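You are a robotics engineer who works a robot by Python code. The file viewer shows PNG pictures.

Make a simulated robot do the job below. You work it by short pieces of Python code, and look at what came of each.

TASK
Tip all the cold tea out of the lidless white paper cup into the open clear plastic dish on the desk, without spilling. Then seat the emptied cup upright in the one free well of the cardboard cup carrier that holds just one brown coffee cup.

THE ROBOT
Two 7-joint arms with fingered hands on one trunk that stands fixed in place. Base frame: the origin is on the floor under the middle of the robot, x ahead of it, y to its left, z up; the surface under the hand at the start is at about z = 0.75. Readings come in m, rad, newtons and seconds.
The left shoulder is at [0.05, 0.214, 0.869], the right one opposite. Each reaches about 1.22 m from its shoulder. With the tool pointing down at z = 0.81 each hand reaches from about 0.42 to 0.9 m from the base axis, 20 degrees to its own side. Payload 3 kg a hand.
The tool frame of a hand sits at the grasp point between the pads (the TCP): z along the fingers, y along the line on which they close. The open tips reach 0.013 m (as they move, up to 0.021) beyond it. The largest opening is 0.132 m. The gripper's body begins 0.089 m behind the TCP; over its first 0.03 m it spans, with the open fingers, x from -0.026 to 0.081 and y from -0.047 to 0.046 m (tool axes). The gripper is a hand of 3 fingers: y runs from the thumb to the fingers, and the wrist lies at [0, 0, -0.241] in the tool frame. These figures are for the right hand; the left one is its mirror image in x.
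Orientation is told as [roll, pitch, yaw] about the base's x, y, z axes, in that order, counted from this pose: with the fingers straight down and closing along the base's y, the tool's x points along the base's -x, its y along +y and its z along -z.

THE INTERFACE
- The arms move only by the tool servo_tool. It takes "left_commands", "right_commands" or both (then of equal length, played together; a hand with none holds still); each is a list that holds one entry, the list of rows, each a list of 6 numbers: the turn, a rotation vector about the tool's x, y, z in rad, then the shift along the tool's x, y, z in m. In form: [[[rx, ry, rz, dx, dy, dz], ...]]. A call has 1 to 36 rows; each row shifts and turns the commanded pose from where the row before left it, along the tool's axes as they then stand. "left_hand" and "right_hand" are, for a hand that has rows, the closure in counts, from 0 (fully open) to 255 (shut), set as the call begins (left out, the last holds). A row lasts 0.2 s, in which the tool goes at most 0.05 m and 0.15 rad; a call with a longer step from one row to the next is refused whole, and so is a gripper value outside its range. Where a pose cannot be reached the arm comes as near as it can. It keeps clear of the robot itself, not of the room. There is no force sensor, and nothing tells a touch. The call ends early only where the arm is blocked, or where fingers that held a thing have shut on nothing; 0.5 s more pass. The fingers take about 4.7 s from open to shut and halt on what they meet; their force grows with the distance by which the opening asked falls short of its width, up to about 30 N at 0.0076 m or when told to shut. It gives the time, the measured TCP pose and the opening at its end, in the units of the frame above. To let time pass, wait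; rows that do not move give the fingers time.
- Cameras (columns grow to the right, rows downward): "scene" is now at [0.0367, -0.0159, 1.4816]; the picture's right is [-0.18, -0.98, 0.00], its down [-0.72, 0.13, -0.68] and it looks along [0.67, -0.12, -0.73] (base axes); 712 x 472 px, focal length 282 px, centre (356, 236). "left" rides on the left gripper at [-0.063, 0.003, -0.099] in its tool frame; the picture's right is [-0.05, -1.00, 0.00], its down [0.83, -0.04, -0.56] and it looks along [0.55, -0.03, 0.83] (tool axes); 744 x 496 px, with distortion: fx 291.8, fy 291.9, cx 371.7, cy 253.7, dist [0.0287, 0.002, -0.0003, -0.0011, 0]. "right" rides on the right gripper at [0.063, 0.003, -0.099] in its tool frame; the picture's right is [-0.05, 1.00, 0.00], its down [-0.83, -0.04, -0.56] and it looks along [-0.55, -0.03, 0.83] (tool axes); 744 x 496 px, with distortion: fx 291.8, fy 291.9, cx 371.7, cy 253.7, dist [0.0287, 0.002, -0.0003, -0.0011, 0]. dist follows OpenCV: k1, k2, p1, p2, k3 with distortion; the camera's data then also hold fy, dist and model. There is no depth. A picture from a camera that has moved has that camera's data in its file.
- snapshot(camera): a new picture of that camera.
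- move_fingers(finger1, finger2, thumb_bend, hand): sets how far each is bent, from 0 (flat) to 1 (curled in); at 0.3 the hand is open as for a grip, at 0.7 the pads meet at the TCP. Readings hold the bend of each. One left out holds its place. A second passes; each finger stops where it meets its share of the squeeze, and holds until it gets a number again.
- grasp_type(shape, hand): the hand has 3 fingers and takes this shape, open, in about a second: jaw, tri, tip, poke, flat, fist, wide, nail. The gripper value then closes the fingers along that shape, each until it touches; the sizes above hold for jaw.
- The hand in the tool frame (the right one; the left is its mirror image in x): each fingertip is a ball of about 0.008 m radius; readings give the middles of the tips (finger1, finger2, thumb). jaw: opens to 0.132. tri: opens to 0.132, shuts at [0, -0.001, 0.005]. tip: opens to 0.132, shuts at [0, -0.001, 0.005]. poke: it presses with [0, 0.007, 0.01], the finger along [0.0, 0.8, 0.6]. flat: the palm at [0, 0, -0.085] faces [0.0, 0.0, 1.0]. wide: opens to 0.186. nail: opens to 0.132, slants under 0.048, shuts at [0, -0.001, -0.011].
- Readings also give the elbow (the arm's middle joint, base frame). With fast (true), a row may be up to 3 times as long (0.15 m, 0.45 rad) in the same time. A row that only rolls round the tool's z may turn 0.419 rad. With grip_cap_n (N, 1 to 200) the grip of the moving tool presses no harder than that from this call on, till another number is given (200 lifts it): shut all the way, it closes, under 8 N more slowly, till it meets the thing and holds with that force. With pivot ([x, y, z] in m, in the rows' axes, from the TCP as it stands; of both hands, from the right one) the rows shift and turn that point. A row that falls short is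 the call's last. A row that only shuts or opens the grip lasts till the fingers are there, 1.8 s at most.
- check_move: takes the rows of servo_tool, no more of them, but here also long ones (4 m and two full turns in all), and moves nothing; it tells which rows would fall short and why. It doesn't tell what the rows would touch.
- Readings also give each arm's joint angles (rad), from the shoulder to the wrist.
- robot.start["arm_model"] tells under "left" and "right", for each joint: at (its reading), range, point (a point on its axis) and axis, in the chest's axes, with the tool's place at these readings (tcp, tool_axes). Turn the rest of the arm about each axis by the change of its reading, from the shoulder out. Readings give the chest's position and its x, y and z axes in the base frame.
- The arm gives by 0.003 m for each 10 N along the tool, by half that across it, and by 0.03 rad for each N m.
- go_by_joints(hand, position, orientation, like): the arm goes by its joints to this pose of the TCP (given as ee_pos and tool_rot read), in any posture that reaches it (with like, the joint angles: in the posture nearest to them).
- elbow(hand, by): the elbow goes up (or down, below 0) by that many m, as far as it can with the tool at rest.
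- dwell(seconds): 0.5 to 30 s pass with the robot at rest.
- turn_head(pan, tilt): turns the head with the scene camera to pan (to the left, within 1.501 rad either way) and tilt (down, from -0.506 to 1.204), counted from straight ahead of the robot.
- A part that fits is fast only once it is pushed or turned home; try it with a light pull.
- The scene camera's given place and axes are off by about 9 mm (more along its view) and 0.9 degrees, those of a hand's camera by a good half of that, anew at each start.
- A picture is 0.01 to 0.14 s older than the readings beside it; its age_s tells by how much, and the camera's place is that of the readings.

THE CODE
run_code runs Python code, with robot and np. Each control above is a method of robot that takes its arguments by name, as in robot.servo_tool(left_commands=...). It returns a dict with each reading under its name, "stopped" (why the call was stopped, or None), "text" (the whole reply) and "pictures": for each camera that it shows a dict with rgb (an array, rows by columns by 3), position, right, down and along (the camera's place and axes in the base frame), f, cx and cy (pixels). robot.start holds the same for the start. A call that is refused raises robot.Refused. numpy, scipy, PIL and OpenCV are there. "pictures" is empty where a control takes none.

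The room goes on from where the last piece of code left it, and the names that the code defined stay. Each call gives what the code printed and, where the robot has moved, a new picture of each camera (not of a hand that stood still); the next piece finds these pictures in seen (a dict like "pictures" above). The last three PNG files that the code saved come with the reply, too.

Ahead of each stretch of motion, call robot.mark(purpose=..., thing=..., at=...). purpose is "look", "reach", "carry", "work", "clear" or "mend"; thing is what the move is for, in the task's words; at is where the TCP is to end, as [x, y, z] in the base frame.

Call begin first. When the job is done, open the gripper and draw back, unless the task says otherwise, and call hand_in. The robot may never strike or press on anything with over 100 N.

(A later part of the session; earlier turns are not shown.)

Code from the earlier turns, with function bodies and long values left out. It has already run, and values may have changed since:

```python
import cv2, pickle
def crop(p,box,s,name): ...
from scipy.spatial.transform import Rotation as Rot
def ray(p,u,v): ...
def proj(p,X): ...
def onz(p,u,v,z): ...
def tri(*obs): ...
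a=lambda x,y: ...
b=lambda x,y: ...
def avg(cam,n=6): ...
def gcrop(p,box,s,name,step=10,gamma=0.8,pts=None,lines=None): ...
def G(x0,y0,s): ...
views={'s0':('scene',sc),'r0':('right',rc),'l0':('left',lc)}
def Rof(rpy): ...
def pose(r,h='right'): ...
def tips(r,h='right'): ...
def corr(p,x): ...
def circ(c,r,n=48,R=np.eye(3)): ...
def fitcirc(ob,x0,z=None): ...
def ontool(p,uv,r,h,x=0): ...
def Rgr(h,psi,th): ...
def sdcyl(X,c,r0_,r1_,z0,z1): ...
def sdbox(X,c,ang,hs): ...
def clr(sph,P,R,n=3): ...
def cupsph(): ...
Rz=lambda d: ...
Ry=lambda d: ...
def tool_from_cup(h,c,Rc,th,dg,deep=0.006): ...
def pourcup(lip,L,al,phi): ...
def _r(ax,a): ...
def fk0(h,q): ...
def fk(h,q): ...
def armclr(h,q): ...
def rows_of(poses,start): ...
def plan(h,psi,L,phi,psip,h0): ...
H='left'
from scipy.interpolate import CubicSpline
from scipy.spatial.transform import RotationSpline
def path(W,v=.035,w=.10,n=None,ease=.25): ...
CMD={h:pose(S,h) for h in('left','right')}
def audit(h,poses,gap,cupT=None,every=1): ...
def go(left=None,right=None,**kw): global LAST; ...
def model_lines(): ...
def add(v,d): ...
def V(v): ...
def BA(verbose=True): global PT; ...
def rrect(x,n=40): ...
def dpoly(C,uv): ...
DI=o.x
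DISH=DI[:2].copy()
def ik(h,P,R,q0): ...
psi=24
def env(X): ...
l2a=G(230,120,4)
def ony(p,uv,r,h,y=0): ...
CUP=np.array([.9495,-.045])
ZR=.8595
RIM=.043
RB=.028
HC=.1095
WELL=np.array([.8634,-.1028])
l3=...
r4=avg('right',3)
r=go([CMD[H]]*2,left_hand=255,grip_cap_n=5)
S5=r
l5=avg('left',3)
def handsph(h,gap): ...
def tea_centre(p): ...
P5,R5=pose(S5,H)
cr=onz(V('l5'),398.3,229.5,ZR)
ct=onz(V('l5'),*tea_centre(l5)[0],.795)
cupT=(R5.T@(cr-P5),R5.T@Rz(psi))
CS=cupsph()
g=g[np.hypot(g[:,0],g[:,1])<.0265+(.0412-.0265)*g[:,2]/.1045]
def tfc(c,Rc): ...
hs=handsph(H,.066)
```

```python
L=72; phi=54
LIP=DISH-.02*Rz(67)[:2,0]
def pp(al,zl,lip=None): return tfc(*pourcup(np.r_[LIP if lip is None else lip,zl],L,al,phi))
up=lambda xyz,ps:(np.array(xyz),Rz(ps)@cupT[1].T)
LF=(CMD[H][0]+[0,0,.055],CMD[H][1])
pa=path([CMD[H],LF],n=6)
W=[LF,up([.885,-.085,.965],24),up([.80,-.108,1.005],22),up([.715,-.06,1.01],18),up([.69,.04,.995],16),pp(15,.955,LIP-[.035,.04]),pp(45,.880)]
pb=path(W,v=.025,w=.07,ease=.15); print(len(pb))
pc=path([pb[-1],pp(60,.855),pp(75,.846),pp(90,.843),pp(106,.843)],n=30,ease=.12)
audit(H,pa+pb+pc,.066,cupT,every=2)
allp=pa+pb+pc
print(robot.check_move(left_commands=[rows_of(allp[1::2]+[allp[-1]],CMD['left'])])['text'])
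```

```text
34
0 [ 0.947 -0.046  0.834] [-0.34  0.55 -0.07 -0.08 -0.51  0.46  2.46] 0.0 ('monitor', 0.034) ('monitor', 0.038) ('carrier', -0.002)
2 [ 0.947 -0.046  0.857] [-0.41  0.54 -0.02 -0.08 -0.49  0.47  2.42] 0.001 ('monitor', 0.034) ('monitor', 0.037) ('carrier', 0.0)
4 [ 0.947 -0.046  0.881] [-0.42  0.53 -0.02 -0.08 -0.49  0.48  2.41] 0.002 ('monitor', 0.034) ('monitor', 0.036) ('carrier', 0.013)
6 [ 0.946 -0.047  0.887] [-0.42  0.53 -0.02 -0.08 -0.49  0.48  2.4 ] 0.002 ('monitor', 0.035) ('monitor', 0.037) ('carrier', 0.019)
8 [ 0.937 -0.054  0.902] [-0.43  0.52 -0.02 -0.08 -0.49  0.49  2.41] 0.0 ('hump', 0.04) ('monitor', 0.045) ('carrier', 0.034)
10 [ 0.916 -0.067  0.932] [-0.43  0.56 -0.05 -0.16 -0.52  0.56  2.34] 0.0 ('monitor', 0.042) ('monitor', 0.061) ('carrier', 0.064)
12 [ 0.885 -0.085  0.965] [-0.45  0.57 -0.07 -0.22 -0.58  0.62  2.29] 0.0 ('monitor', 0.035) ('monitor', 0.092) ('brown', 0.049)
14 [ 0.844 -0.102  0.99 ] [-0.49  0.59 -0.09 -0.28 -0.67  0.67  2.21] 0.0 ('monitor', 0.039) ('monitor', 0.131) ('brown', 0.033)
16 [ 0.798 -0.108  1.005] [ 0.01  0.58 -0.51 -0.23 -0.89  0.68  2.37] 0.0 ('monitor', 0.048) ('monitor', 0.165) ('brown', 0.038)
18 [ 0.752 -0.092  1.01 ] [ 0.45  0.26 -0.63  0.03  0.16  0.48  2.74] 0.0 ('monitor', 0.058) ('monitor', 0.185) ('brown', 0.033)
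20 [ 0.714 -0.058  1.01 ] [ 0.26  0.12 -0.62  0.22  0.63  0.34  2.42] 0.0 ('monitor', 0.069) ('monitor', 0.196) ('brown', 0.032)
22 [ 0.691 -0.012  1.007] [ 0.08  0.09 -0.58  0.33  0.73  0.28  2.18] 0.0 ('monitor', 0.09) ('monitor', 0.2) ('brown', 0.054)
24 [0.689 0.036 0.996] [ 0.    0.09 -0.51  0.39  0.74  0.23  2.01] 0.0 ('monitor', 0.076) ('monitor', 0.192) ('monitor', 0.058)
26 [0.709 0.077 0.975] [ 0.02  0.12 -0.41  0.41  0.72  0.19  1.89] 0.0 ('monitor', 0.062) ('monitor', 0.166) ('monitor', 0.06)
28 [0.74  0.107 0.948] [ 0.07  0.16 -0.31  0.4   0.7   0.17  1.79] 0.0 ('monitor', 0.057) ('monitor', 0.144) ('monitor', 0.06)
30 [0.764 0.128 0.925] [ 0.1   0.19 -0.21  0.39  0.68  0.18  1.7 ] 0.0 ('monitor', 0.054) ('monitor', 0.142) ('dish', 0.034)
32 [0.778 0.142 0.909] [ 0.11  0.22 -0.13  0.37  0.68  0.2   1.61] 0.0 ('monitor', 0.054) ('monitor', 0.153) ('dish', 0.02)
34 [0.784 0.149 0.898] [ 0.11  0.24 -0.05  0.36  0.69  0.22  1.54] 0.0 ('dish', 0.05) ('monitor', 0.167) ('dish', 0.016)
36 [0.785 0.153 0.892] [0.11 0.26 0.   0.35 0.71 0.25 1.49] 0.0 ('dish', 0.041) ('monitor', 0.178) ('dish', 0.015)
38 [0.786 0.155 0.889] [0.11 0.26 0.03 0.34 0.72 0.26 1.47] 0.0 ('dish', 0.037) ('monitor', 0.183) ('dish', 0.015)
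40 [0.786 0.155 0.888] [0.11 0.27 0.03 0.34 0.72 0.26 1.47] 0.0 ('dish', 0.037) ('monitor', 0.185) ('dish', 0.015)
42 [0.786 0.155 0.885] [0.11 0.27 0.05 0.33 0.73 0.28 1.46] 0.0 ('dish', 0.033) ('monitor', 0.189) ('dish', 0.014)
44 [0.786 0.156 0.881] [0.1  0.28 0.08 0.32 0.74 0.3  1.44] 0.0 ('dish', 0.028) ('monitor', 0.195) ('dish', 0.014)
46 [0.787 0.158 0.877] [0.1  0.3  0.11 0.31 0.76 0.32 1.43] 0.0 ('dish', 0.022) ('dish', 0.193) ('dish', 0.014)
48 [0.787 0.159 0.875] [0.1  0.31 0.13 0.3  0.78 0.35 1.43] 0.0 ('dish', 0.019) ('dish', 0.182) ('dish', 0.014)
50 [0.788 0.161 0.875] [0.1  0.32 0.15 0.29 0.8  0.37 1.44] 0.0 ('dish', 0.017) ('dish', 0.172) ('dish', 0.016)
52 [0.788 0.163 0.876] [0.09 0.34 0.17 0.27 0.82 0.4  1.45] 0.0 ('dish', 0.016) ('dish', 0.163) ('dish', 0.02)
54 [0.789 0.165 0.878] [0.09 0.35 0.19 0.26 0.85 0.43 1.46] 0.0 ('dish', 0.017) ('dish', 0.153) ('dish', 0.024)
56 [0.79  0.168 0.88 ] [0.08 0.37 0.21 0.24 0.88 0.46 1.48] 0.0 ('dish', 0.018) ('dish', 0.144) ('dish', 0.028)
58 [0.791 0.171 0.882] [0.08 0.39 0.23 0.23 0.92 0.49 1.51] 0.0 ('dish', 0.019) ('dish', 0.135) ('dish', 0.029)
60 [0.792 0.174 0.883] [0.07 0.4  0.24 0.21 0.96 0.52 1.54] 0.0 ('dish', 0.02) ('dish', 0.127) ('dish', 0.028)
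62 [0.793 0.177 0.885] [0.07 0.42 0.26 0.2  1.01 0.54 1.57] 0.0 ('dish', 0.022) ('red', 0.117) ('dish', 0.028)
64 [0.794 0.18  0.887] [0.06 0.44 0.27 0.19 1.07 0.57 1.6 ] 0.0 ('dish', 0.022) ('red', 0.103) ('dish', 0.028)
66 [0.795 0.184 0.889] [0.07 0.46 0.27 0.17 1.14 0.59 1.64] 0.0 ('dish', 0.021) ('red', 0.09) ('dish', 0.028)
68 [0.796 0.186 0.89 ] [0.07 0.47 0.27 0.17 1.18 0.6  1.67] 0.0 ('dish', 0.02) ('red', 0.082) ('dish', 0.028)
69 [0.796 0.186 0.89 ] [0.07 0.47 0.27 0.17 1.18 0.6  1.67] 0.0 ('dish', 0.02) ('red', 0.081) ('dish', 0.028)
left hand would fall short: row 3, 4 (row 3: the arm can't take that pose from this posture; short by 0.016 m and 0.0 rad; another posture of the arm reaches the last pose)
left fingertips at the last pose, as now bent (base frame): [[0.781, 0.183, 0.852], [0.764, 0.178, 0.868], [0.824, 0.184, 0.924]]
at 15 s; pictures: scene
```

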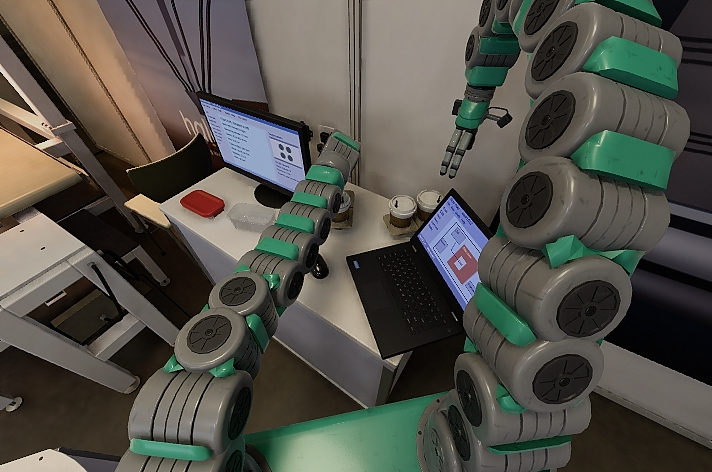

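```python
LF=(CMD[H][0]+[-.011,.001,.052],Rz(22)@Ry(-1.5)@cupT[1].T)
pa=path([CMD[H],LF],n=6)
W=[LF,up([.88,-.085,.96],22),up([.80,-.108,1.002],21),up([.715,-.06,1.008],18),up([.69,.04,.995],16),pp(15,.955,LIP-[.035,.04]),pp(45,.880)]
pb=path(W,v=.025,w=.07,ease=.15); print(len(pb))
audit(H,pa+pb+pc,.066,cupT,every=3)
corner=onz(V('l2'),*l2a(628,520),.787); print(corner,[round(float(sdcyl(((corner-(P+R@cupT[0]))@(R@cupT[1]))[None],[0,0],RB,RIM,-HC,0)[0]),4) for P,R in [CMD[H]]+pa])
allp=pa+pb+pc
print(robot.check_move(left_commands=[rows_of(allp[1::2]+[allp[-1]],CMD['left'])])['text'])
```

```text
33
0 [ 0.947 -0.046  0.833] [-0.3   0.55 -0.11 -0.08 -0.53  0.46  2.48] 0.0 ('monitor', 0.034) ('monitor', 0.038) ('carrier', -0.003)
3 [ 0.939 -0.045  0.867] [-0.25  0.48 -0.13  0.01 -0.51  0.41  2.56] 0.0 ('monitor', 0.03) ('monitor', 0.035) ('carrier', -0.001)
6 [ 0.935 -0.046  0.884] [-0.25  0.46 -0.14  0.03 -0.5   0.41  2.56] 0.0 ('monitor', 0.03) ('monitor', 0.035) ('carrier', 0.015)
9 [ 0.917 -0.06   0.914] [-0.26  0.44 -0.15  0.04 -0.47  0.42  2.57] 0.0 ('monitor', 0.037) ('monitor', 0.051) ('carrier', 0.046)
12 [ 0.874 -0.088  0.965] [-0.28  0.39 -0.17  0.08 -0.42  0.43  2.61] 0.0 ('monitor', 0.033) ('monitor', 0.096) ('brown', 0.039)
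15 [ 0.809 -0.108  0.999] [-0.32  0.31 -0.19  0.16 -0.35  0.4   2.7 ] 0.0 ('monitor', 0.047) ('monitor', 0.156) ('brown', 0.037)
18 [ 0.74  -0.084  1.008] [-0.38  0.22 -0.19  0.29 -0.29  0.31  2.72] 0.0 ('monitor', 0.061) ('monitor', 0.188) ('brown', 0.033)
21 [ 0.694 -0.021  1.006] [-0.39  0.16 -0.18  0.39 -0.3   0.23  2.68] 0.0 ('monitor', 0.086) ('monitor', 0.2) ('brown', 0.049)
24 [0.694 0.052 0.99 ] [-0.32  0.13 -0.13  0.44 -0.35  0.17  2.6 ] 0.0 ('monitor', 0.071) ('monitor', 0.184) ('monitor', 0.058)
27 [0.736 0.104 0.951] [-0.24  0.17  0.02  0.42 -0.41  0.15  2.47] 0.0 ('monitor', 0.058) ('monitor', 0.145) ('monitor', 0.061)
30 [0.771 0.135 0.918] [-0.29  0.2   0.24  0.37 -0.43  0.17  2.24] 0.0 ('monitor', 0.054) ('monitor', 0.146) ('dish', 0.026)
33 [0.784 0.149 0.899] [-0.43  0.22  0.43  0.31 -0.33  0.23  1.96] 0.0 ('dish', 0.05) ('monitor', 0.166) ('dish', 0.016)
36 [0.786 0.154 0.89 ] [-0.51  0.23  0.53  0.26 -0.2   0.29  1.79] 0.0 ('dish', 0.039) ('monitor', 0.181) ('dish', 0.015)
39 [0.786 0.155 0.888] [-0.53  0.24  0.54  0.24 -0.17  0.3   1.76] 0.0 ('dish', 0.037) ('monitor', 0.185) ('dish', 0.015)
42 [0.786 0.156 0.883] [-0.57  0.25  0.57  0.22 -0.07  0.34  1.69] 0.0 ('dish', 0.031) ('monitor', 0.192) ('dish', 0.014)
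45 [0.787 0.158 0.877] [-0.59  0.29  0.6   0.18  0.1   0.39  1.62] 0.0 ('dish', 0.022) ('dish', 0.193) ('dish', 0.014)
48 [0.787 0.16  0.875] [-0.58  0.32  0.6   0.15  0.29  0.45  1.58] 0.0 ('dish', 0.017) ('dish', 0.177) ('dish', 0.015)
51 [0.788 0.163 0.876] [-0.54  0.36  0.59  0.13  0.46  0.5   1.58] 0.0 ('dish', 0.016) ('dish', 0.163) ('dish', 0.02)
54 [0.789 0.167 0.879] [-0.47  0.4   0.57  0.12  0.63  0.54  1.6 ] 0.0 ('dish', 0.017) ('dish', 0.149) ('dish', 0.026)
57 [0.791 0.171 0.882] [-0.4   0.43  0.54  0.11  0.78  0.58  1.63] 0.0 ('dish', 0.019) ('dish', 0.135) ('dish', 0.029)
60 [0.792 0.175 0.884] [-0.32  0.45  0.51  0.11  0.92  0.6   1.67] 0.0 ('dish', 0.021) ('dish', 0.122) ('dish', 0.028)
63 [0.794 0.18  0.887] [-0.24  0.47  0.47  0.11  1.06  0.63  1.71] 0.0 ('dish', 0.022) ('red', 0.103) ('dish', 0.028)
66 [0.795 0.185 0.889] [-0.17  0.49  0.43  0.11  1.18  0.64  1.75] 0.0 ('dish', 0.021) ('red', 0.085) ('dish', 0.028)
68 [0.796 0.186 0.89 ] [-0.16  0.5   0.42  0.11  1.2   0.65  1.76] 0.0 ('dish', 0.02) ('red', 0.081) ('dish', 0.028)
[ 0.917  -0.0684  0.787 ] [0.0034, 0.0033, 0.0033, 0.0035, 0.0039, 0.0102, 0.0137]
every row is in reach
left fingertips at the last pose, as now bent (base frame): [[0.781, 0.183, 0.852], [0.764, 0.178, 0.868], [0.824, 0.184, 0.924]]
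at 15 s; pictures: scene
```

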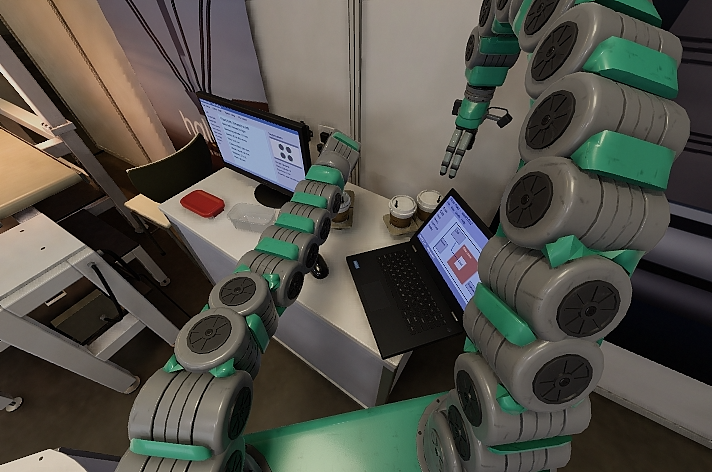

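```python
robot.mark(purpose='carry',thing='white paper cup of cold tea, to the clear plastic dish',at=[float(v) for v in pb[-1][0]])
r=go(pa,grip_cap_n=6.5); S6=r
print(r['left_fingertips'])
l6=avg('left',3); r6=avg('right',3); views.update(l6=('left',l6),r6=('right',r6))
print(tea_centre(l6))
gcrop(V('r6'),(300,260,520,496),4,'b.png',20,gamma=.6)
audit(H,pb+pc,.066,cupT,every=4)
```

```text
left t 16.7 stopped None pos [ 0.9376 -0.0451  0.881 ] err [ 0.0013 -0.0001 -0.0007] [ 0.13 -0.06 -0.22] gap 0.0629 q [-0.332, 0.459, -0.08, 0.042, -0.513, 0.391, 2.55]
[[-0.012, 0.0377, 0.0061], [0.0119, 0.0358, 0.0056], [-0.0001, -0.0431, 0.0037]]
(array([383.4571, 244.128 ]), array([ 332,  188,  104,  114, 9350], dtype=int32))
0 [ 0.935 -0.046  0.884] [-0.33  0.46 -0.08  0.04 -0.51  0.39  2.55] 0.0 ('monitor', 0.03) ('monitor', 0.035) ('carrier', 0.015)
4 [ 0.906 -0.069  0.931] [-0.35  0.42 -0.09  0.06 -0.48  0.41  2.57] 0.0 ('monitor', 0.035) ('monitor', 0.062) ('carrier', 0.063)
8 [ 0.832 -0.105  0.991] [-0.4   0.34 -0.13  0.14 -0.43  0.4   2.67] 0.0 ('monitor', 0.041) ('monitor', 0.138) ('brown', 0.029)
12 [ 0.74  -0.084  1.008] [-0.44  0.23 -0.14  0.29 -0.38  0.31  2.75] 0.0 ('monitor', 0.061) ('monitor', 0.188) ('brown', 0.033)
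16 [0.688 0.004 1.004] [-0.41  0.14 -0.14  0.41 -0.41  0.21  2.71] 0.0 ('monitor', 0.086) ('monitor', 0.199) ('monitor', 0.056)
20 [0.72  0.089 0.965] [-0.28  0.15 -0.02  0.43 -0.48  0.15  2.58] 0.0 ('monitor', 0.059) ('monitor', 0.156) ('monitor', 0.061)
24 [0.771 0.135 0.918] [-0.33  0.2   0.27  0.37 -0.51  0.18  2.28] 0.0 ('monitor', 0.054) ('monitor', 0.146) ('dish', 0.026)
28 [0.785 0.151 0.895] [-0.51  0.22  0.51  0.28 -0.34  0.26  1.9 ] 0.0 ('dish', 0.045) ('monitor', 0.172) ('dish', 0.014)
32 [0.786 0.155 0.888] [-0.58  0.23  0.57  0.23 -0.21  0.31  1.77] 0.0 ('dish', 0.037) ('monitor', 0.184) ('dish', 0.015)
36 [0.786 0.156 0.883] [-0.61  0.25  0.59  0.2  -0.09  0.35  1.69] 0.0 ('dish', 0.031) ('monitor', 0.192) ('dish', 0.014)
40 [0.787 0.158 0.876] [-0.62  0.3   0.62  0.16  0.16  0.42  1.6 ] 0.0 ('dish', 0.02) ('dish', 0.188) ('dish', 0.014)
44 [0.788 0.162 0.876] [-0.57  0.35  0.6   0.13  0.41  0.49  1.58] 0.0 ('dish', 0.016) ('dish', 0.168) ('dish', 0.018)
48 [0.789 0.167 0.879] [-0.48  0.4   0.57  0.11  0.63  0.54  1.61] 0.0 ('dish', 0.017) ('dish', 0.149) ('dish', 0.026)
52 [0.791 0.172 0.882] [-0.37  0.44  0.53  0.11  0.83  0.59  1.65] 0.0 ('dish', 0.02) ('dish', 0.131) ('dish', 0.028)
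56 [0.793 0.178 0.886] [-0.27  0.47  0.48  0.11  1.02  0.62  1.7 ] 0.0 ('dish', 0.022) ('red', 0.11) ('dish', 0.028)
60 [0.795 0.185 0.889] [-0.18  0.49  0.43  0.11  1.18  0.64  1.75] 0.0 ('dish', 0.021) ('red', 0.085) ('dish', 0.028)
62 [0.796 0.186 0.89 ] [-0.16  0.5   0.43  0.11  1.2   0.65  1.76] 0.0 ('dish', 0.02) ('red', 0.081) ('dish', 0.028)
at 18 s; pictures: scene, left, b.png
```

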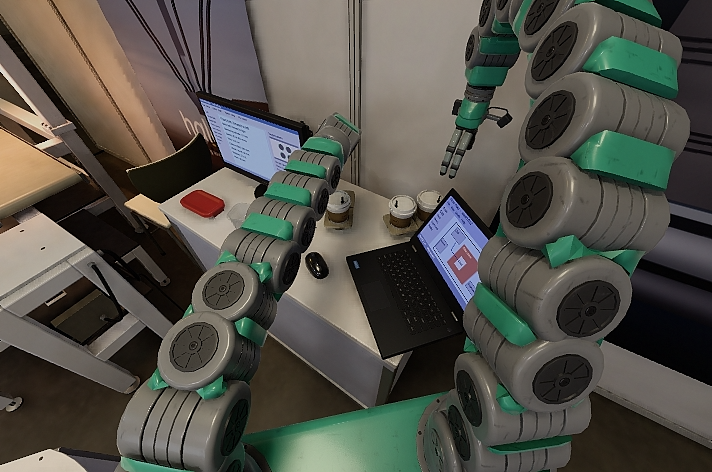

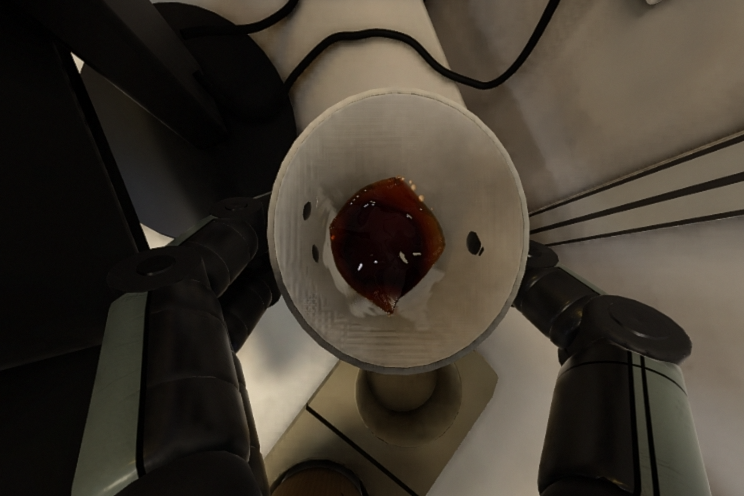

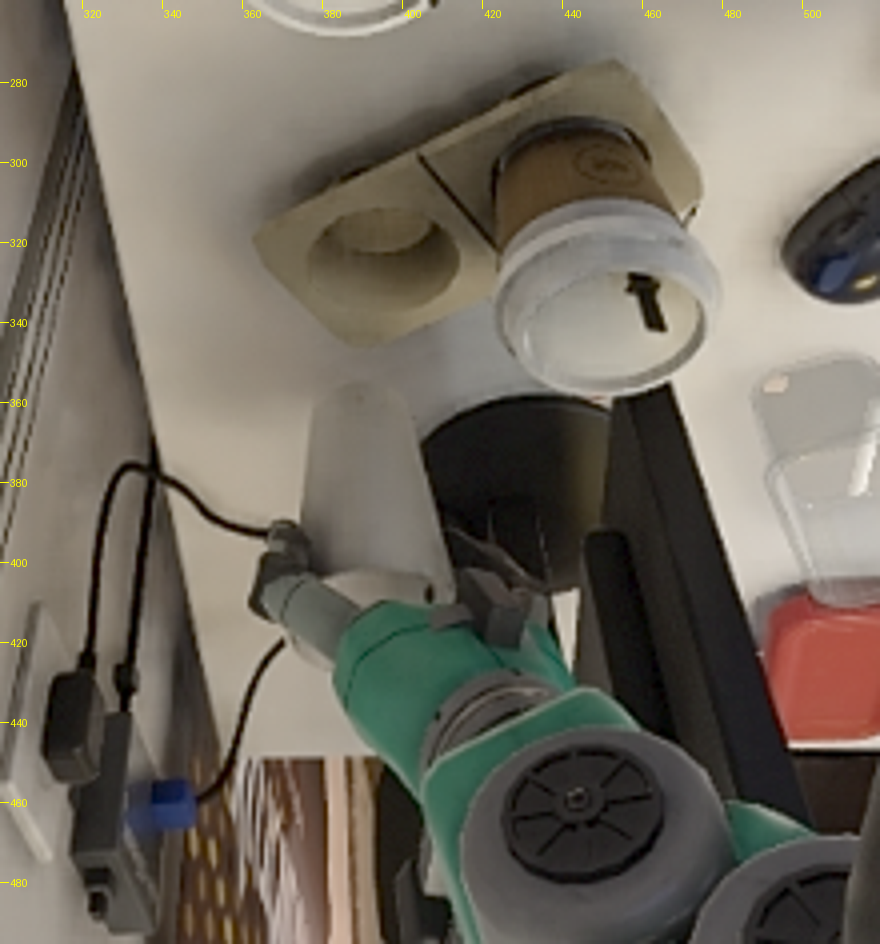

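```python
def shift(pa_,pb_,box):
    A=cv2.cvtColor(pa_['rgb'],cv2.COLOR_RGB2GRAY).astype(np.float32);B=cv2.cvtColor(pb_['rgb'],cv2.COLOR_RGB2GRAY).astype(np.float32)
    x0,y0,x1,y1=box; M=np.float32([[1,0,x0],[0,1,y0]])
    c,M=cv2.findTransformECC(A[y0:y1,x0:x1],B,M,cv2.MOTION_TRANSLATION); return (M[:,2]-[x0,y0]).round(2),round(c,3)
for nm,box in dict(seam=(395,290,425,322),well=(372,308,418,330),plug=(450,322,472,348),laptop=(470,150,530,230)).items(): print(nm,shift(r4,r6,box))
gcrop(V('l6'),(220,60,580,496),2,'a.png',20,lines=[circ([*WELL,.787],.0373)],pts=[PT['seam'],PT['seam2']])
def path(W,v=.035,w=.10,n=None,ease=.25):
    P=np.array([p for p,_ in W]); Rr=Rot.from_matrix([R for _,R in W])
    d=np.maximum(np.linalg.norm(np.diff(P,axis=0),axis=1)/v,(Rr[:-1].inv()*Rr[1:]).magnitude()/w); s=np.r_[0,np.cumsum(np.maximum(d,1e-3))]
    cs=CubicSpline(s,P,bc_type='natural'); rs=RotationSpline(s,Rr) if len(W)>2 else __import__('scipy.spatial.transform',fromlist=['Slerp']).Slerp(s,Rr)
    if n is None: n=max(2,int(np.ceil(s[-1]/(1-ease))))
    t=(np.arange(n)+.5)/n; vel=.5-.5*np.cos(np.pi*np.minimum(1,np.minimum(t,1-t)/ease)); u=np.minimum(np.cumsum(vel)/vel.sum(),1)*s[-1]
    return [(cs(x),rs(x).as_matrix()) for x in u]
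for hd in((18,16),(8,2)):
    W=[CMD[H],up([.88,-.085,.96],22),up([.80,-.108,1.002],19),up([.715,-.06,1.008],hd[0]),up([.695,.045,.995],hd[1]),pp(14,.965,LIP-[.035,.035]),pp(30,.915)]
    pb=path(W,v=.025,w=.09,n=32,ease=.25)
    pc=path([pb[-1],pp(45,.88),pp(60,.855),pp(75,.846),pp(90,.843),pp(106,.843)],n=30,ease=.12)
    audit(H,pb+pc,.066,cupT,every=4)
allp=pb+pc
print(robot.check_move(left_commands=[rows_of(allp[1::2],CMD['left'])])['text'])
```

```text
seam (array([ 0.28, -0.35]), 0.972)
well (array([ 0.09, -0.63]), 0.982)
plug (array([ 0.49, -0.29]), 0.986)
laptop (array([0.01, 0.05]), 0.993)
0 [ 0.936 -0.045  0.882] [-0.33  0.46 -0.08  0.04 -0.51  0.39  2.55] 0.0 ('monitor', 0.029) ('monitor', 0.034) ('carrier', 0.014)
4 [ 0.921 -0.057  0.908] [-0.34  0.44 -0.09  0.05 -0.5   0.4   2.56] 0.0 ('monitor', 0.038) ('monitor', 0.048) ('carrier', 0.039)
8 [ 0.867 -0.092  0.971] [-0.38  0.38 -0.11  0.1  -0.45  0.41  2.61] 0.0 ('monitor', 0.033) ('monitor', 0.103) ('brown', 0.036)
12 [ 0.778 -0.104  1.006] [-0.42  0.27 -0.14  0.23 -0.39  0.35  2.7 ] 0.0 ('monitor', 0.05) ('monitor', 0.173) ('brown', 0.028)
16 [ 0.703 -0.039  1.007] [-0.43  0.17 -0.15  0.37 -0.37  0.26  2.74] 0.0 ('monitor', 0.077) ('monitor', 0.198) ('brown', 0.041)
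20 [0.699 0.057 0.991] [-0.33  0.14 -0.1   0.44 -0.44  0.18  2.65] 0.0 ('monitor', 0.066) ('monitor', 0.179) ('monitor', 0.057)
24 [0.754 0.124 0.945] [-0.26  0.18  0.12  0.4  -0.51  0.16  2.43] 0.0 ('monitor', 0.059) ('monitor', 0.144) ('dish', 0.051)
28 [0.783 0.152 0.914] [-0.39  0.21  0.38  0.33 -0.46  0.21  2.1 ] 0.0 ('monitor', 0.058) ('monitor', 0.159) ('dish', 0.017)
32 [0.785 0.154 0.91 ] [-0.42  0.21  0.41  0.32 -0.44  0.23  2.05] 0.0 ('monitor', 0.058) ('monitor', 0.161) ('dish', 0.014)
36 [0.786 0.154 0.896] [-0.52  0.22  0.51  0.27 -0.32  0.27  1.87] 0.0 ('dish', 0.046) ('monitor', 0.175) ('dish', 0.014)
40 [0.786 0.156 0.882] [-0.61  0.25  0.59  0.2  -0.07  0.35  1.68] 0.0 ('dish', 0.029) ('monitor', 0.193) ('dish', 0.013)
44 [0.787 0.159 0.875] [-0.61  0.32  0.61  0.15  0.24  0.44  1.59] 0.0 ('dish', 0.018) ('dish', 0.181) ('dish', 0.014)
48 [0.789 0.164 0.877] [-0.52  0.38  0.59  0.12  0.53  0.52  1.59] 0.0 ('dish', 0.017) ('dish', 0.157) ('dish', 0.022)
52 [0.791 0.171 0.882] [-0.39  0.43  0.54  0.11  0.79  0.58  1.64] 0.0 ('dish', 0.019) ('dish', 0.134) ('dish', 0.029)
56 [0.793 0.179 0.886] [-0.26  0.47  0.48  0.11  1.03  0.62  1.7 ] 0.0 ('dish', 0.022) ('red', 0.109) ('dish', 0.028)
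60 [0.796 0.186 0.89 ] [-0.16  0.5   0.43  0.11  1.2   0.65  1.76] 0.0 ('dish', 0.02) ('red', 0.081) ('dish', 0.028)
61 [0.796 0.186 0.89 ] [-0.16  0.5   0.43  0.11  1.2   0.65  1.76] 0.0 ('dish', 0.02) ('red', 0.081) ('dish', 0.028)
0 [ 0.936 -0.045  0.882] [-0.33  0.46 -0.08  0.04 -0.51  0.39  2.55] 0.0 ('monitor', 0.029) ('monitor', 0.034) ('carrier', 0.014)
4 [ 0.921 -0.057  0.908] [-0.34  0.44 -0.09  0.05 -0.5   0.4   2.56] 0.0 ('monitor', 0.038) ('monitor', 0.047) ('carrier', 0.039)
8 [ 0.867 -0.092  0.971] [-0.38  0.38 -0.11  0.1  -0.45  0.42  2.61] 0.0 ('monitor', 0.033) ('monitor', 0.104) ('brown', 0.036)
12 [ 0.778 -0.104  1.006] [-0.43  0.26 -0.13  0.24 -0.39  0.34  2.67] 0.0 ('monitor', 0.05) ('monitor', 0.171) ('brown', 0.028)
16 [ 0.703 -0.039  1.007] [-0.45  0.15 -0.09  0.4  -0.42  0.19  2.53] 0.0 ('monitor', 0.068) ('monitor', 0.194) ('brown', 0.042)
20 [0.699 0.057 0.991] [-0.32  0.12 -0.02  0.46 -0.51  0.13  2.41] 0.0 ('monitor', 0.074) ('monitor', 0.188) ('monitor', 0.056)
24 [0.754 0.124 0.945] [-0.25  0.18  0.11  0.4  -0.47  0.16  2.41] 0.0 ('monitor', 0.059) ('monitor', 0.143) ('dish', 0.051)
28 [0.783 0.152 0.914] [-0.38  0.21  0.36  0.33 -0.43  0.21  2.09] 0.0 ('monitor', 0.058) ('monitor', 0.159) ('dish', 0.017)
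32 [0.785 0.154 0.91 ] [-0.4   0.21  0.39  0.32 -0.42  0.22  2.04] 0.0 ('monitor', 0.058) ('monitor', 0.161) ('dish', 0.014)
36 [0.786 0.154 0.896] [-0.5   0.22  0.5   0.28 -0.3   0.27  1.87] 0.0 ('dish', 0.046) ('monitor', 0.175) ('dish', 0.014)
40 [0.786 0.156 0.882] [-0.59  0.26  0.59  0.21 -0.06  0.35  1.68] 0.0 ('dish', 0.029) ('monitor', 0.193) ('dish', 0.013)
44 [0.787 0.159 0.875] [-0.6   0.32  0.61  0.15  0.24  0.44  1.59] 0.0 ('dish', 0.018) ('dish', 0.181) ('dish', 0.014)
48 [0.789 0.164 0.877] [-0.51  0.38  0.59  0.12  0.53  0.52  1.59] 0.0 ('dish', 0.017) ('dish', 0.157) ('dish', 0.022)
52 [0.791 0.171 0.882] [-0.39  0.43  0.54  0.11  0.79  0.58  1.64] 0.0 ('dish', 0.019) ('dish', 0.134) ('dish', 0.029)
56 [0.793 0.179 0.886] [-0.26  0.47  0.48  0.11  1.03  0.62  1.7 ] 0.0 ('dish', 0.022) ('red', 0.109) ('dish', 0.028)
60 [0.796 0.186 0.89 ] [-0.16  0.5   0.43  0.11  1.2   0.65  1.76] 0.0 ('dish', 0.02) ('red', 0.081) ('dish', 0.028)
61 [0.796 0.186 0.89 ] [-0.16  0.5   0.42  0.11  1.2   0.65  1.76] 0.0 ('dish', 0.02) ('red', 0.081) ('dish', 0.028)
every row is in reach
left fingertips at the last pose, as now bent (base frame): [[0.781, 0.182, 0.853], [0.764, 0.178, 0.869], [0.823, 0.184, 0.923]]
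at 22 s; pictures: scene, a.png
```

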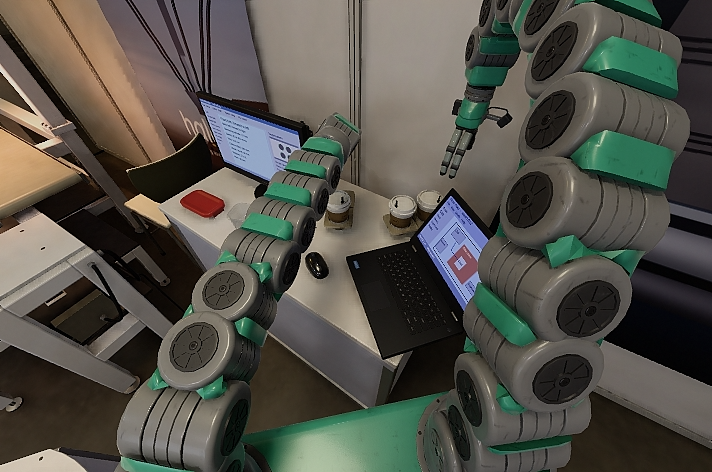

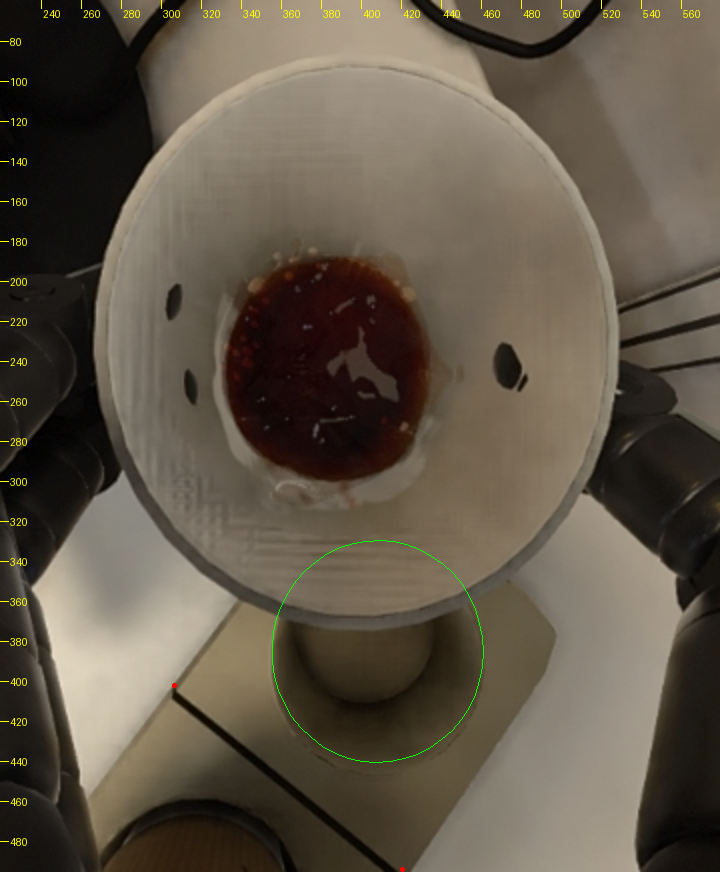

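```python
W=[CMD[H],up([.88,-.087,.962],22),up([.80,-.11,1.008],19),up([.712,-.06,1.014],12),up([.693,.045,1.0],8),pp(13,.97,LIP-[.035,.035]),pp(28,.927)]
pb=path(W,v=.025,w=.09,n=34,ease=.25)
robot.mark(purpose='carry',thing='white paper cup of cold tea, to the clear plastic dish',at=[float(v) for v in pb[-1][0]])
r=go(pb); S7=r
def look(k):
    for c in('left','right','scene'): views[c[0]+str(k)]=(c,robot.snapshot(camera=c)['pictures'][c])
def cuplines(r):
    P,R=pose(r,H); c=P+R@cupT[0]; Rc=R@cupT[1]; return [circ(c,RIM,R=Rc),circ(c-HC*Rc[:,2],RB,R=Rc)]
look(7)
gcrop(V('s7'),(170,130,330,270),6,'a.png',20,lines=cuplines(r)+[rrect(DI)])
gcrop(V('r7'),(440,320,600,496),5,'b.png',20,lines=cuplines(r)+[rrect(DI)])
gcrop(V('l7'),(0,0,744,496),2,'c.png',0,lines=cuplines(r)+[rrect(DI)])
```

```text
left t 29.3 stopped None pos [0.7868 0.1561 0.92  ] err [ 0.0012  0.0015 -0.0005] [-0.14 -0.34  0.15] gap 0.0627 q [-0.37, 0.206, 0.356, 0.333, -0.424, 0.213, 2.086]
at 30 s; pictures: scene, left, a.png, b.png, c.png
```

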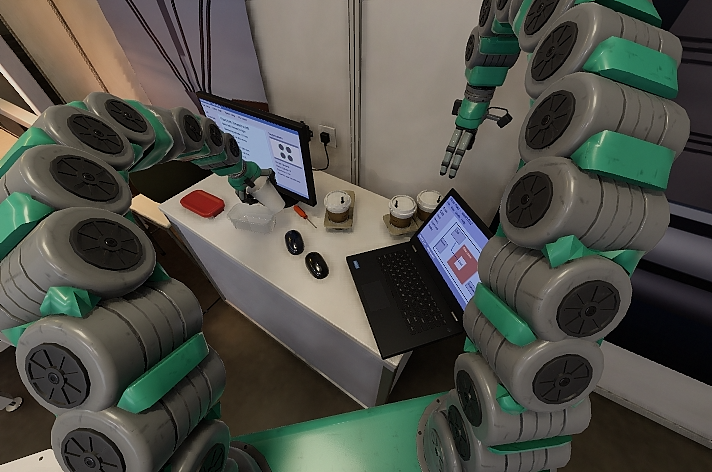

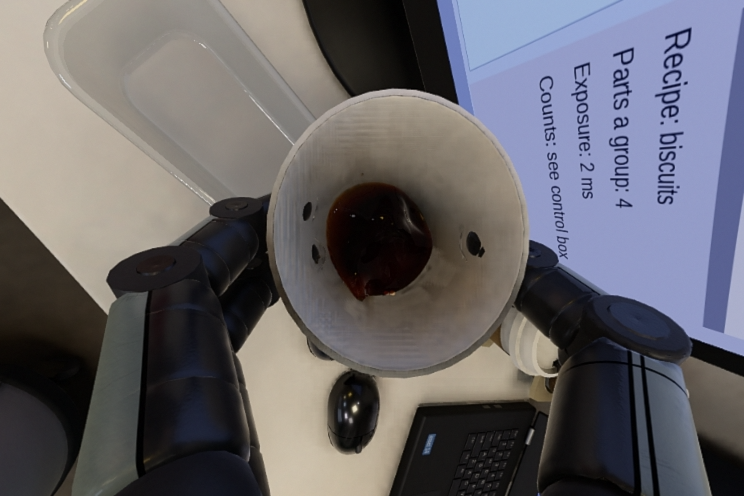

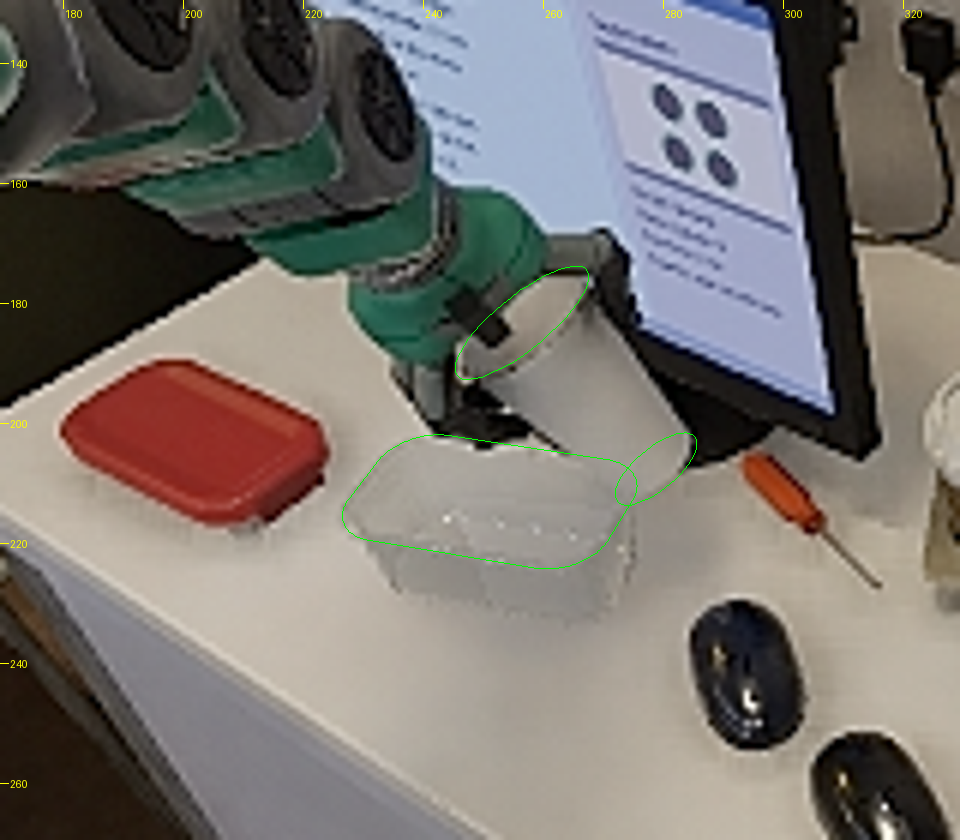

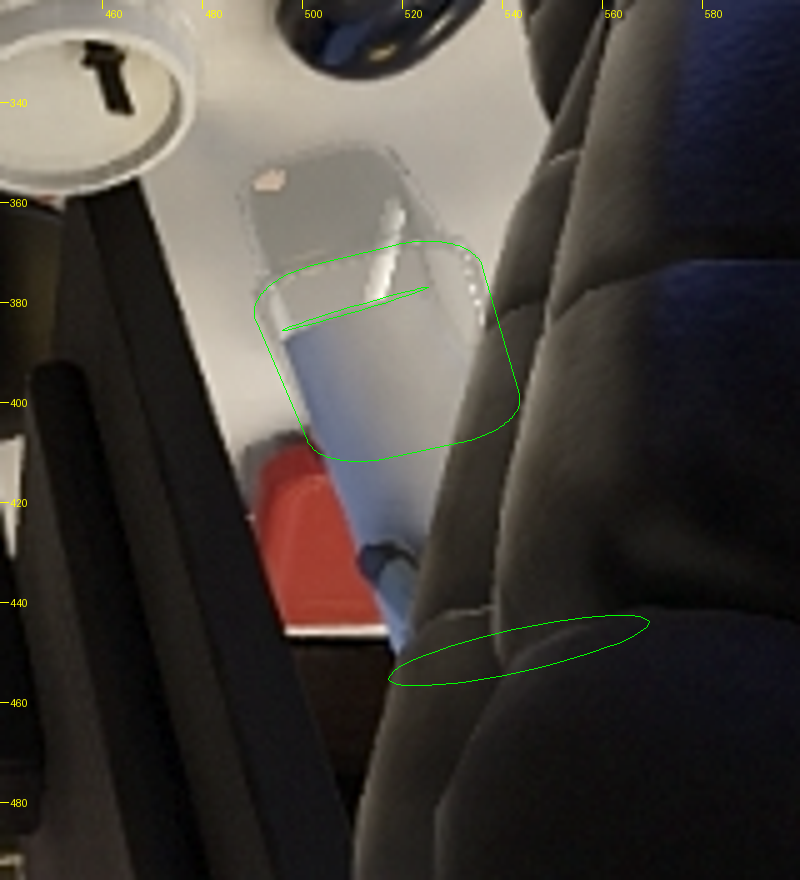

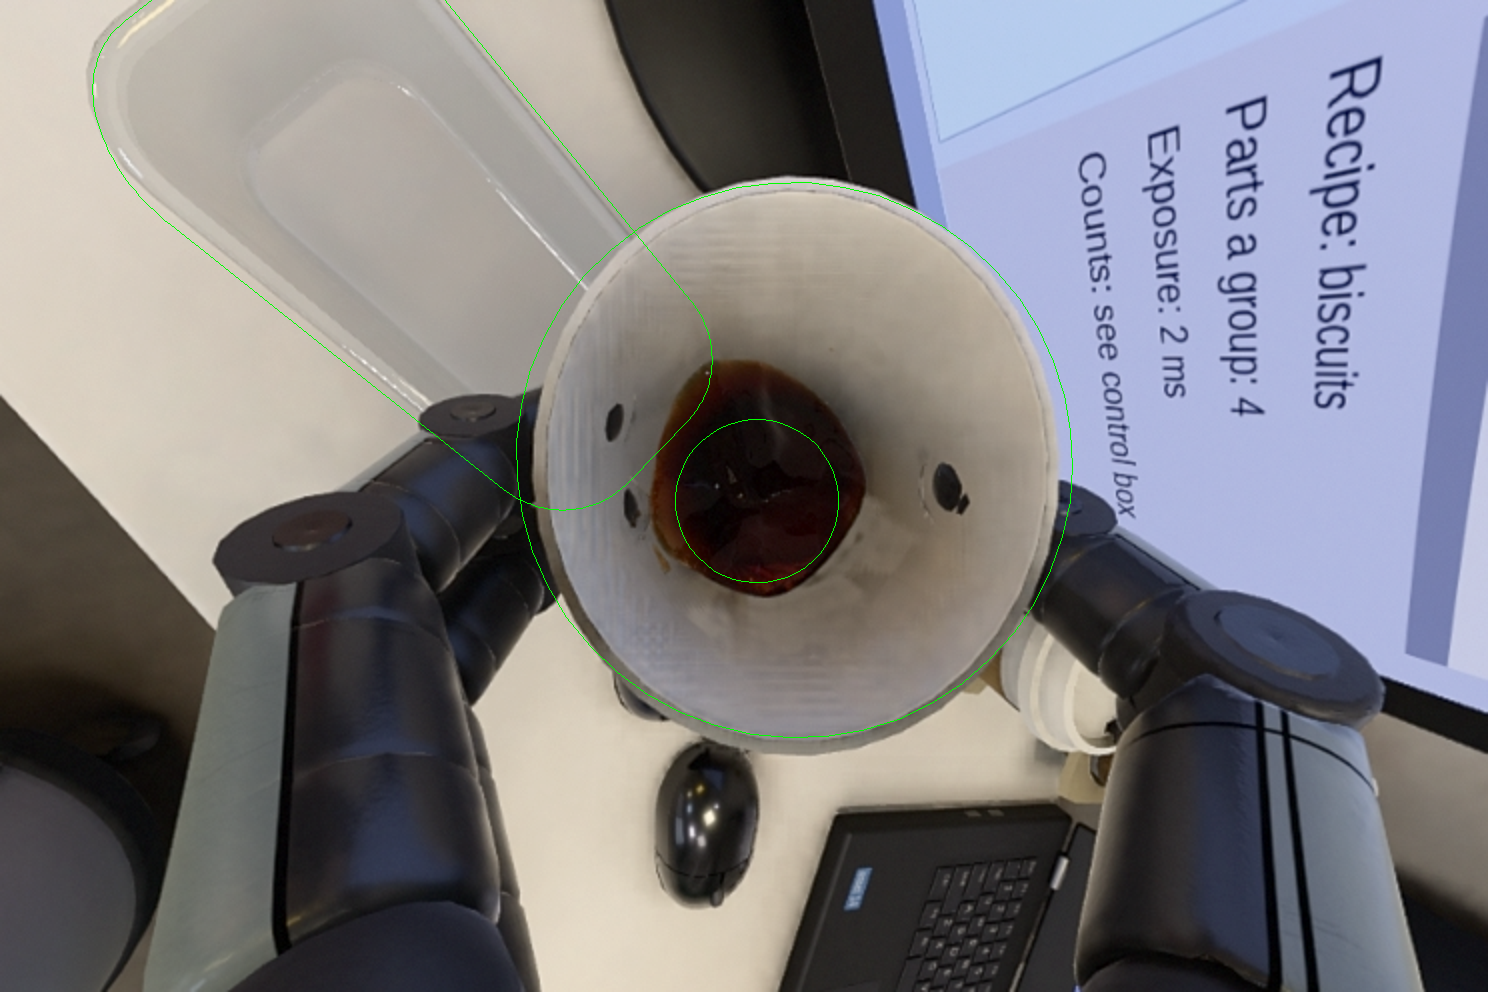

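```python
LIP=DISH-.018*Rz(67)[:2,0]+.002*Rz(67)[:2,1]
pc=path([CMD[H],pp(40,.897),pp(50,.875)],n=13,ease=.35)
audit(H,pc,.066,cupT,every=4)
robot.mark(purpose='work',thing='cold tea, poured into the clear plastic dish',at=[float(v) for v in pp(106,.843)[0]])
r=go(pc); S8=r; print(r['left_fingertips'])
look(8)
gcrop(V('s8'),(170,130,330,270),6,'a.png',20,lines=cuplines(r)+[rrect(DI)])
gcrop(V('r8'),(440,320,600,496),5,'b.png',20,lines=cuplines(r)+[rrect(DI)])
gcrop(V('l8'),(0,0,744,496),2,'c.png',0,lines=cuplines(r)+[rrect(DI),[np.r_[LIP,.875],np.r_[LIP,.755]]])
```

```text
0 [0.786 0.155 0.92 ] [-0.38  0.21  0.36  0.33 -0.42  0.22  2.08] 0.0 ('monitor', 0.057) ('monitor', 0.158) ('dish', 0.022)
4 [0.785 0.156 0.909] [-0.44  0.21  0.45  0.3  -0.35  0.25  1.95] 0.0 ('monitor', 0.06) ('monitor', 0.171) ('dish', 0.017)
8 [0.785 0.158 0.893] [-0.54  0.23  0.55  0.24 -0.18  0.31  1.76] 0.0 ('dish', 0.042) ('monitor', 0.188) ('dish', 0.017)
12 [0.785 0.158 0.888] [-0.58  0.25  0.58  0.21 -0.09  0.34  1.7 ] 0.0 ('dish', 0.035) ('monitor', 0.194) ('dish', 0.017)
left t 33.7 stopped None pos [0.7847 0.1589 0.8875] err [-0.0002  0.0006 -0.    ] [ 0.18 -0.15 -0.01] gap 0.0624 q [-0.426, 0.255, 0.492, 0.253, 0.019, 0.316, 1.682]
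[[-0.0118, 0.0378, 0.0058], [0.0119, 0.0358, 0.0056], [-0.0001, -0.0431, 0.0037]]
at 35 s; pictures: scene, left, a.png, b.png, c.png
```

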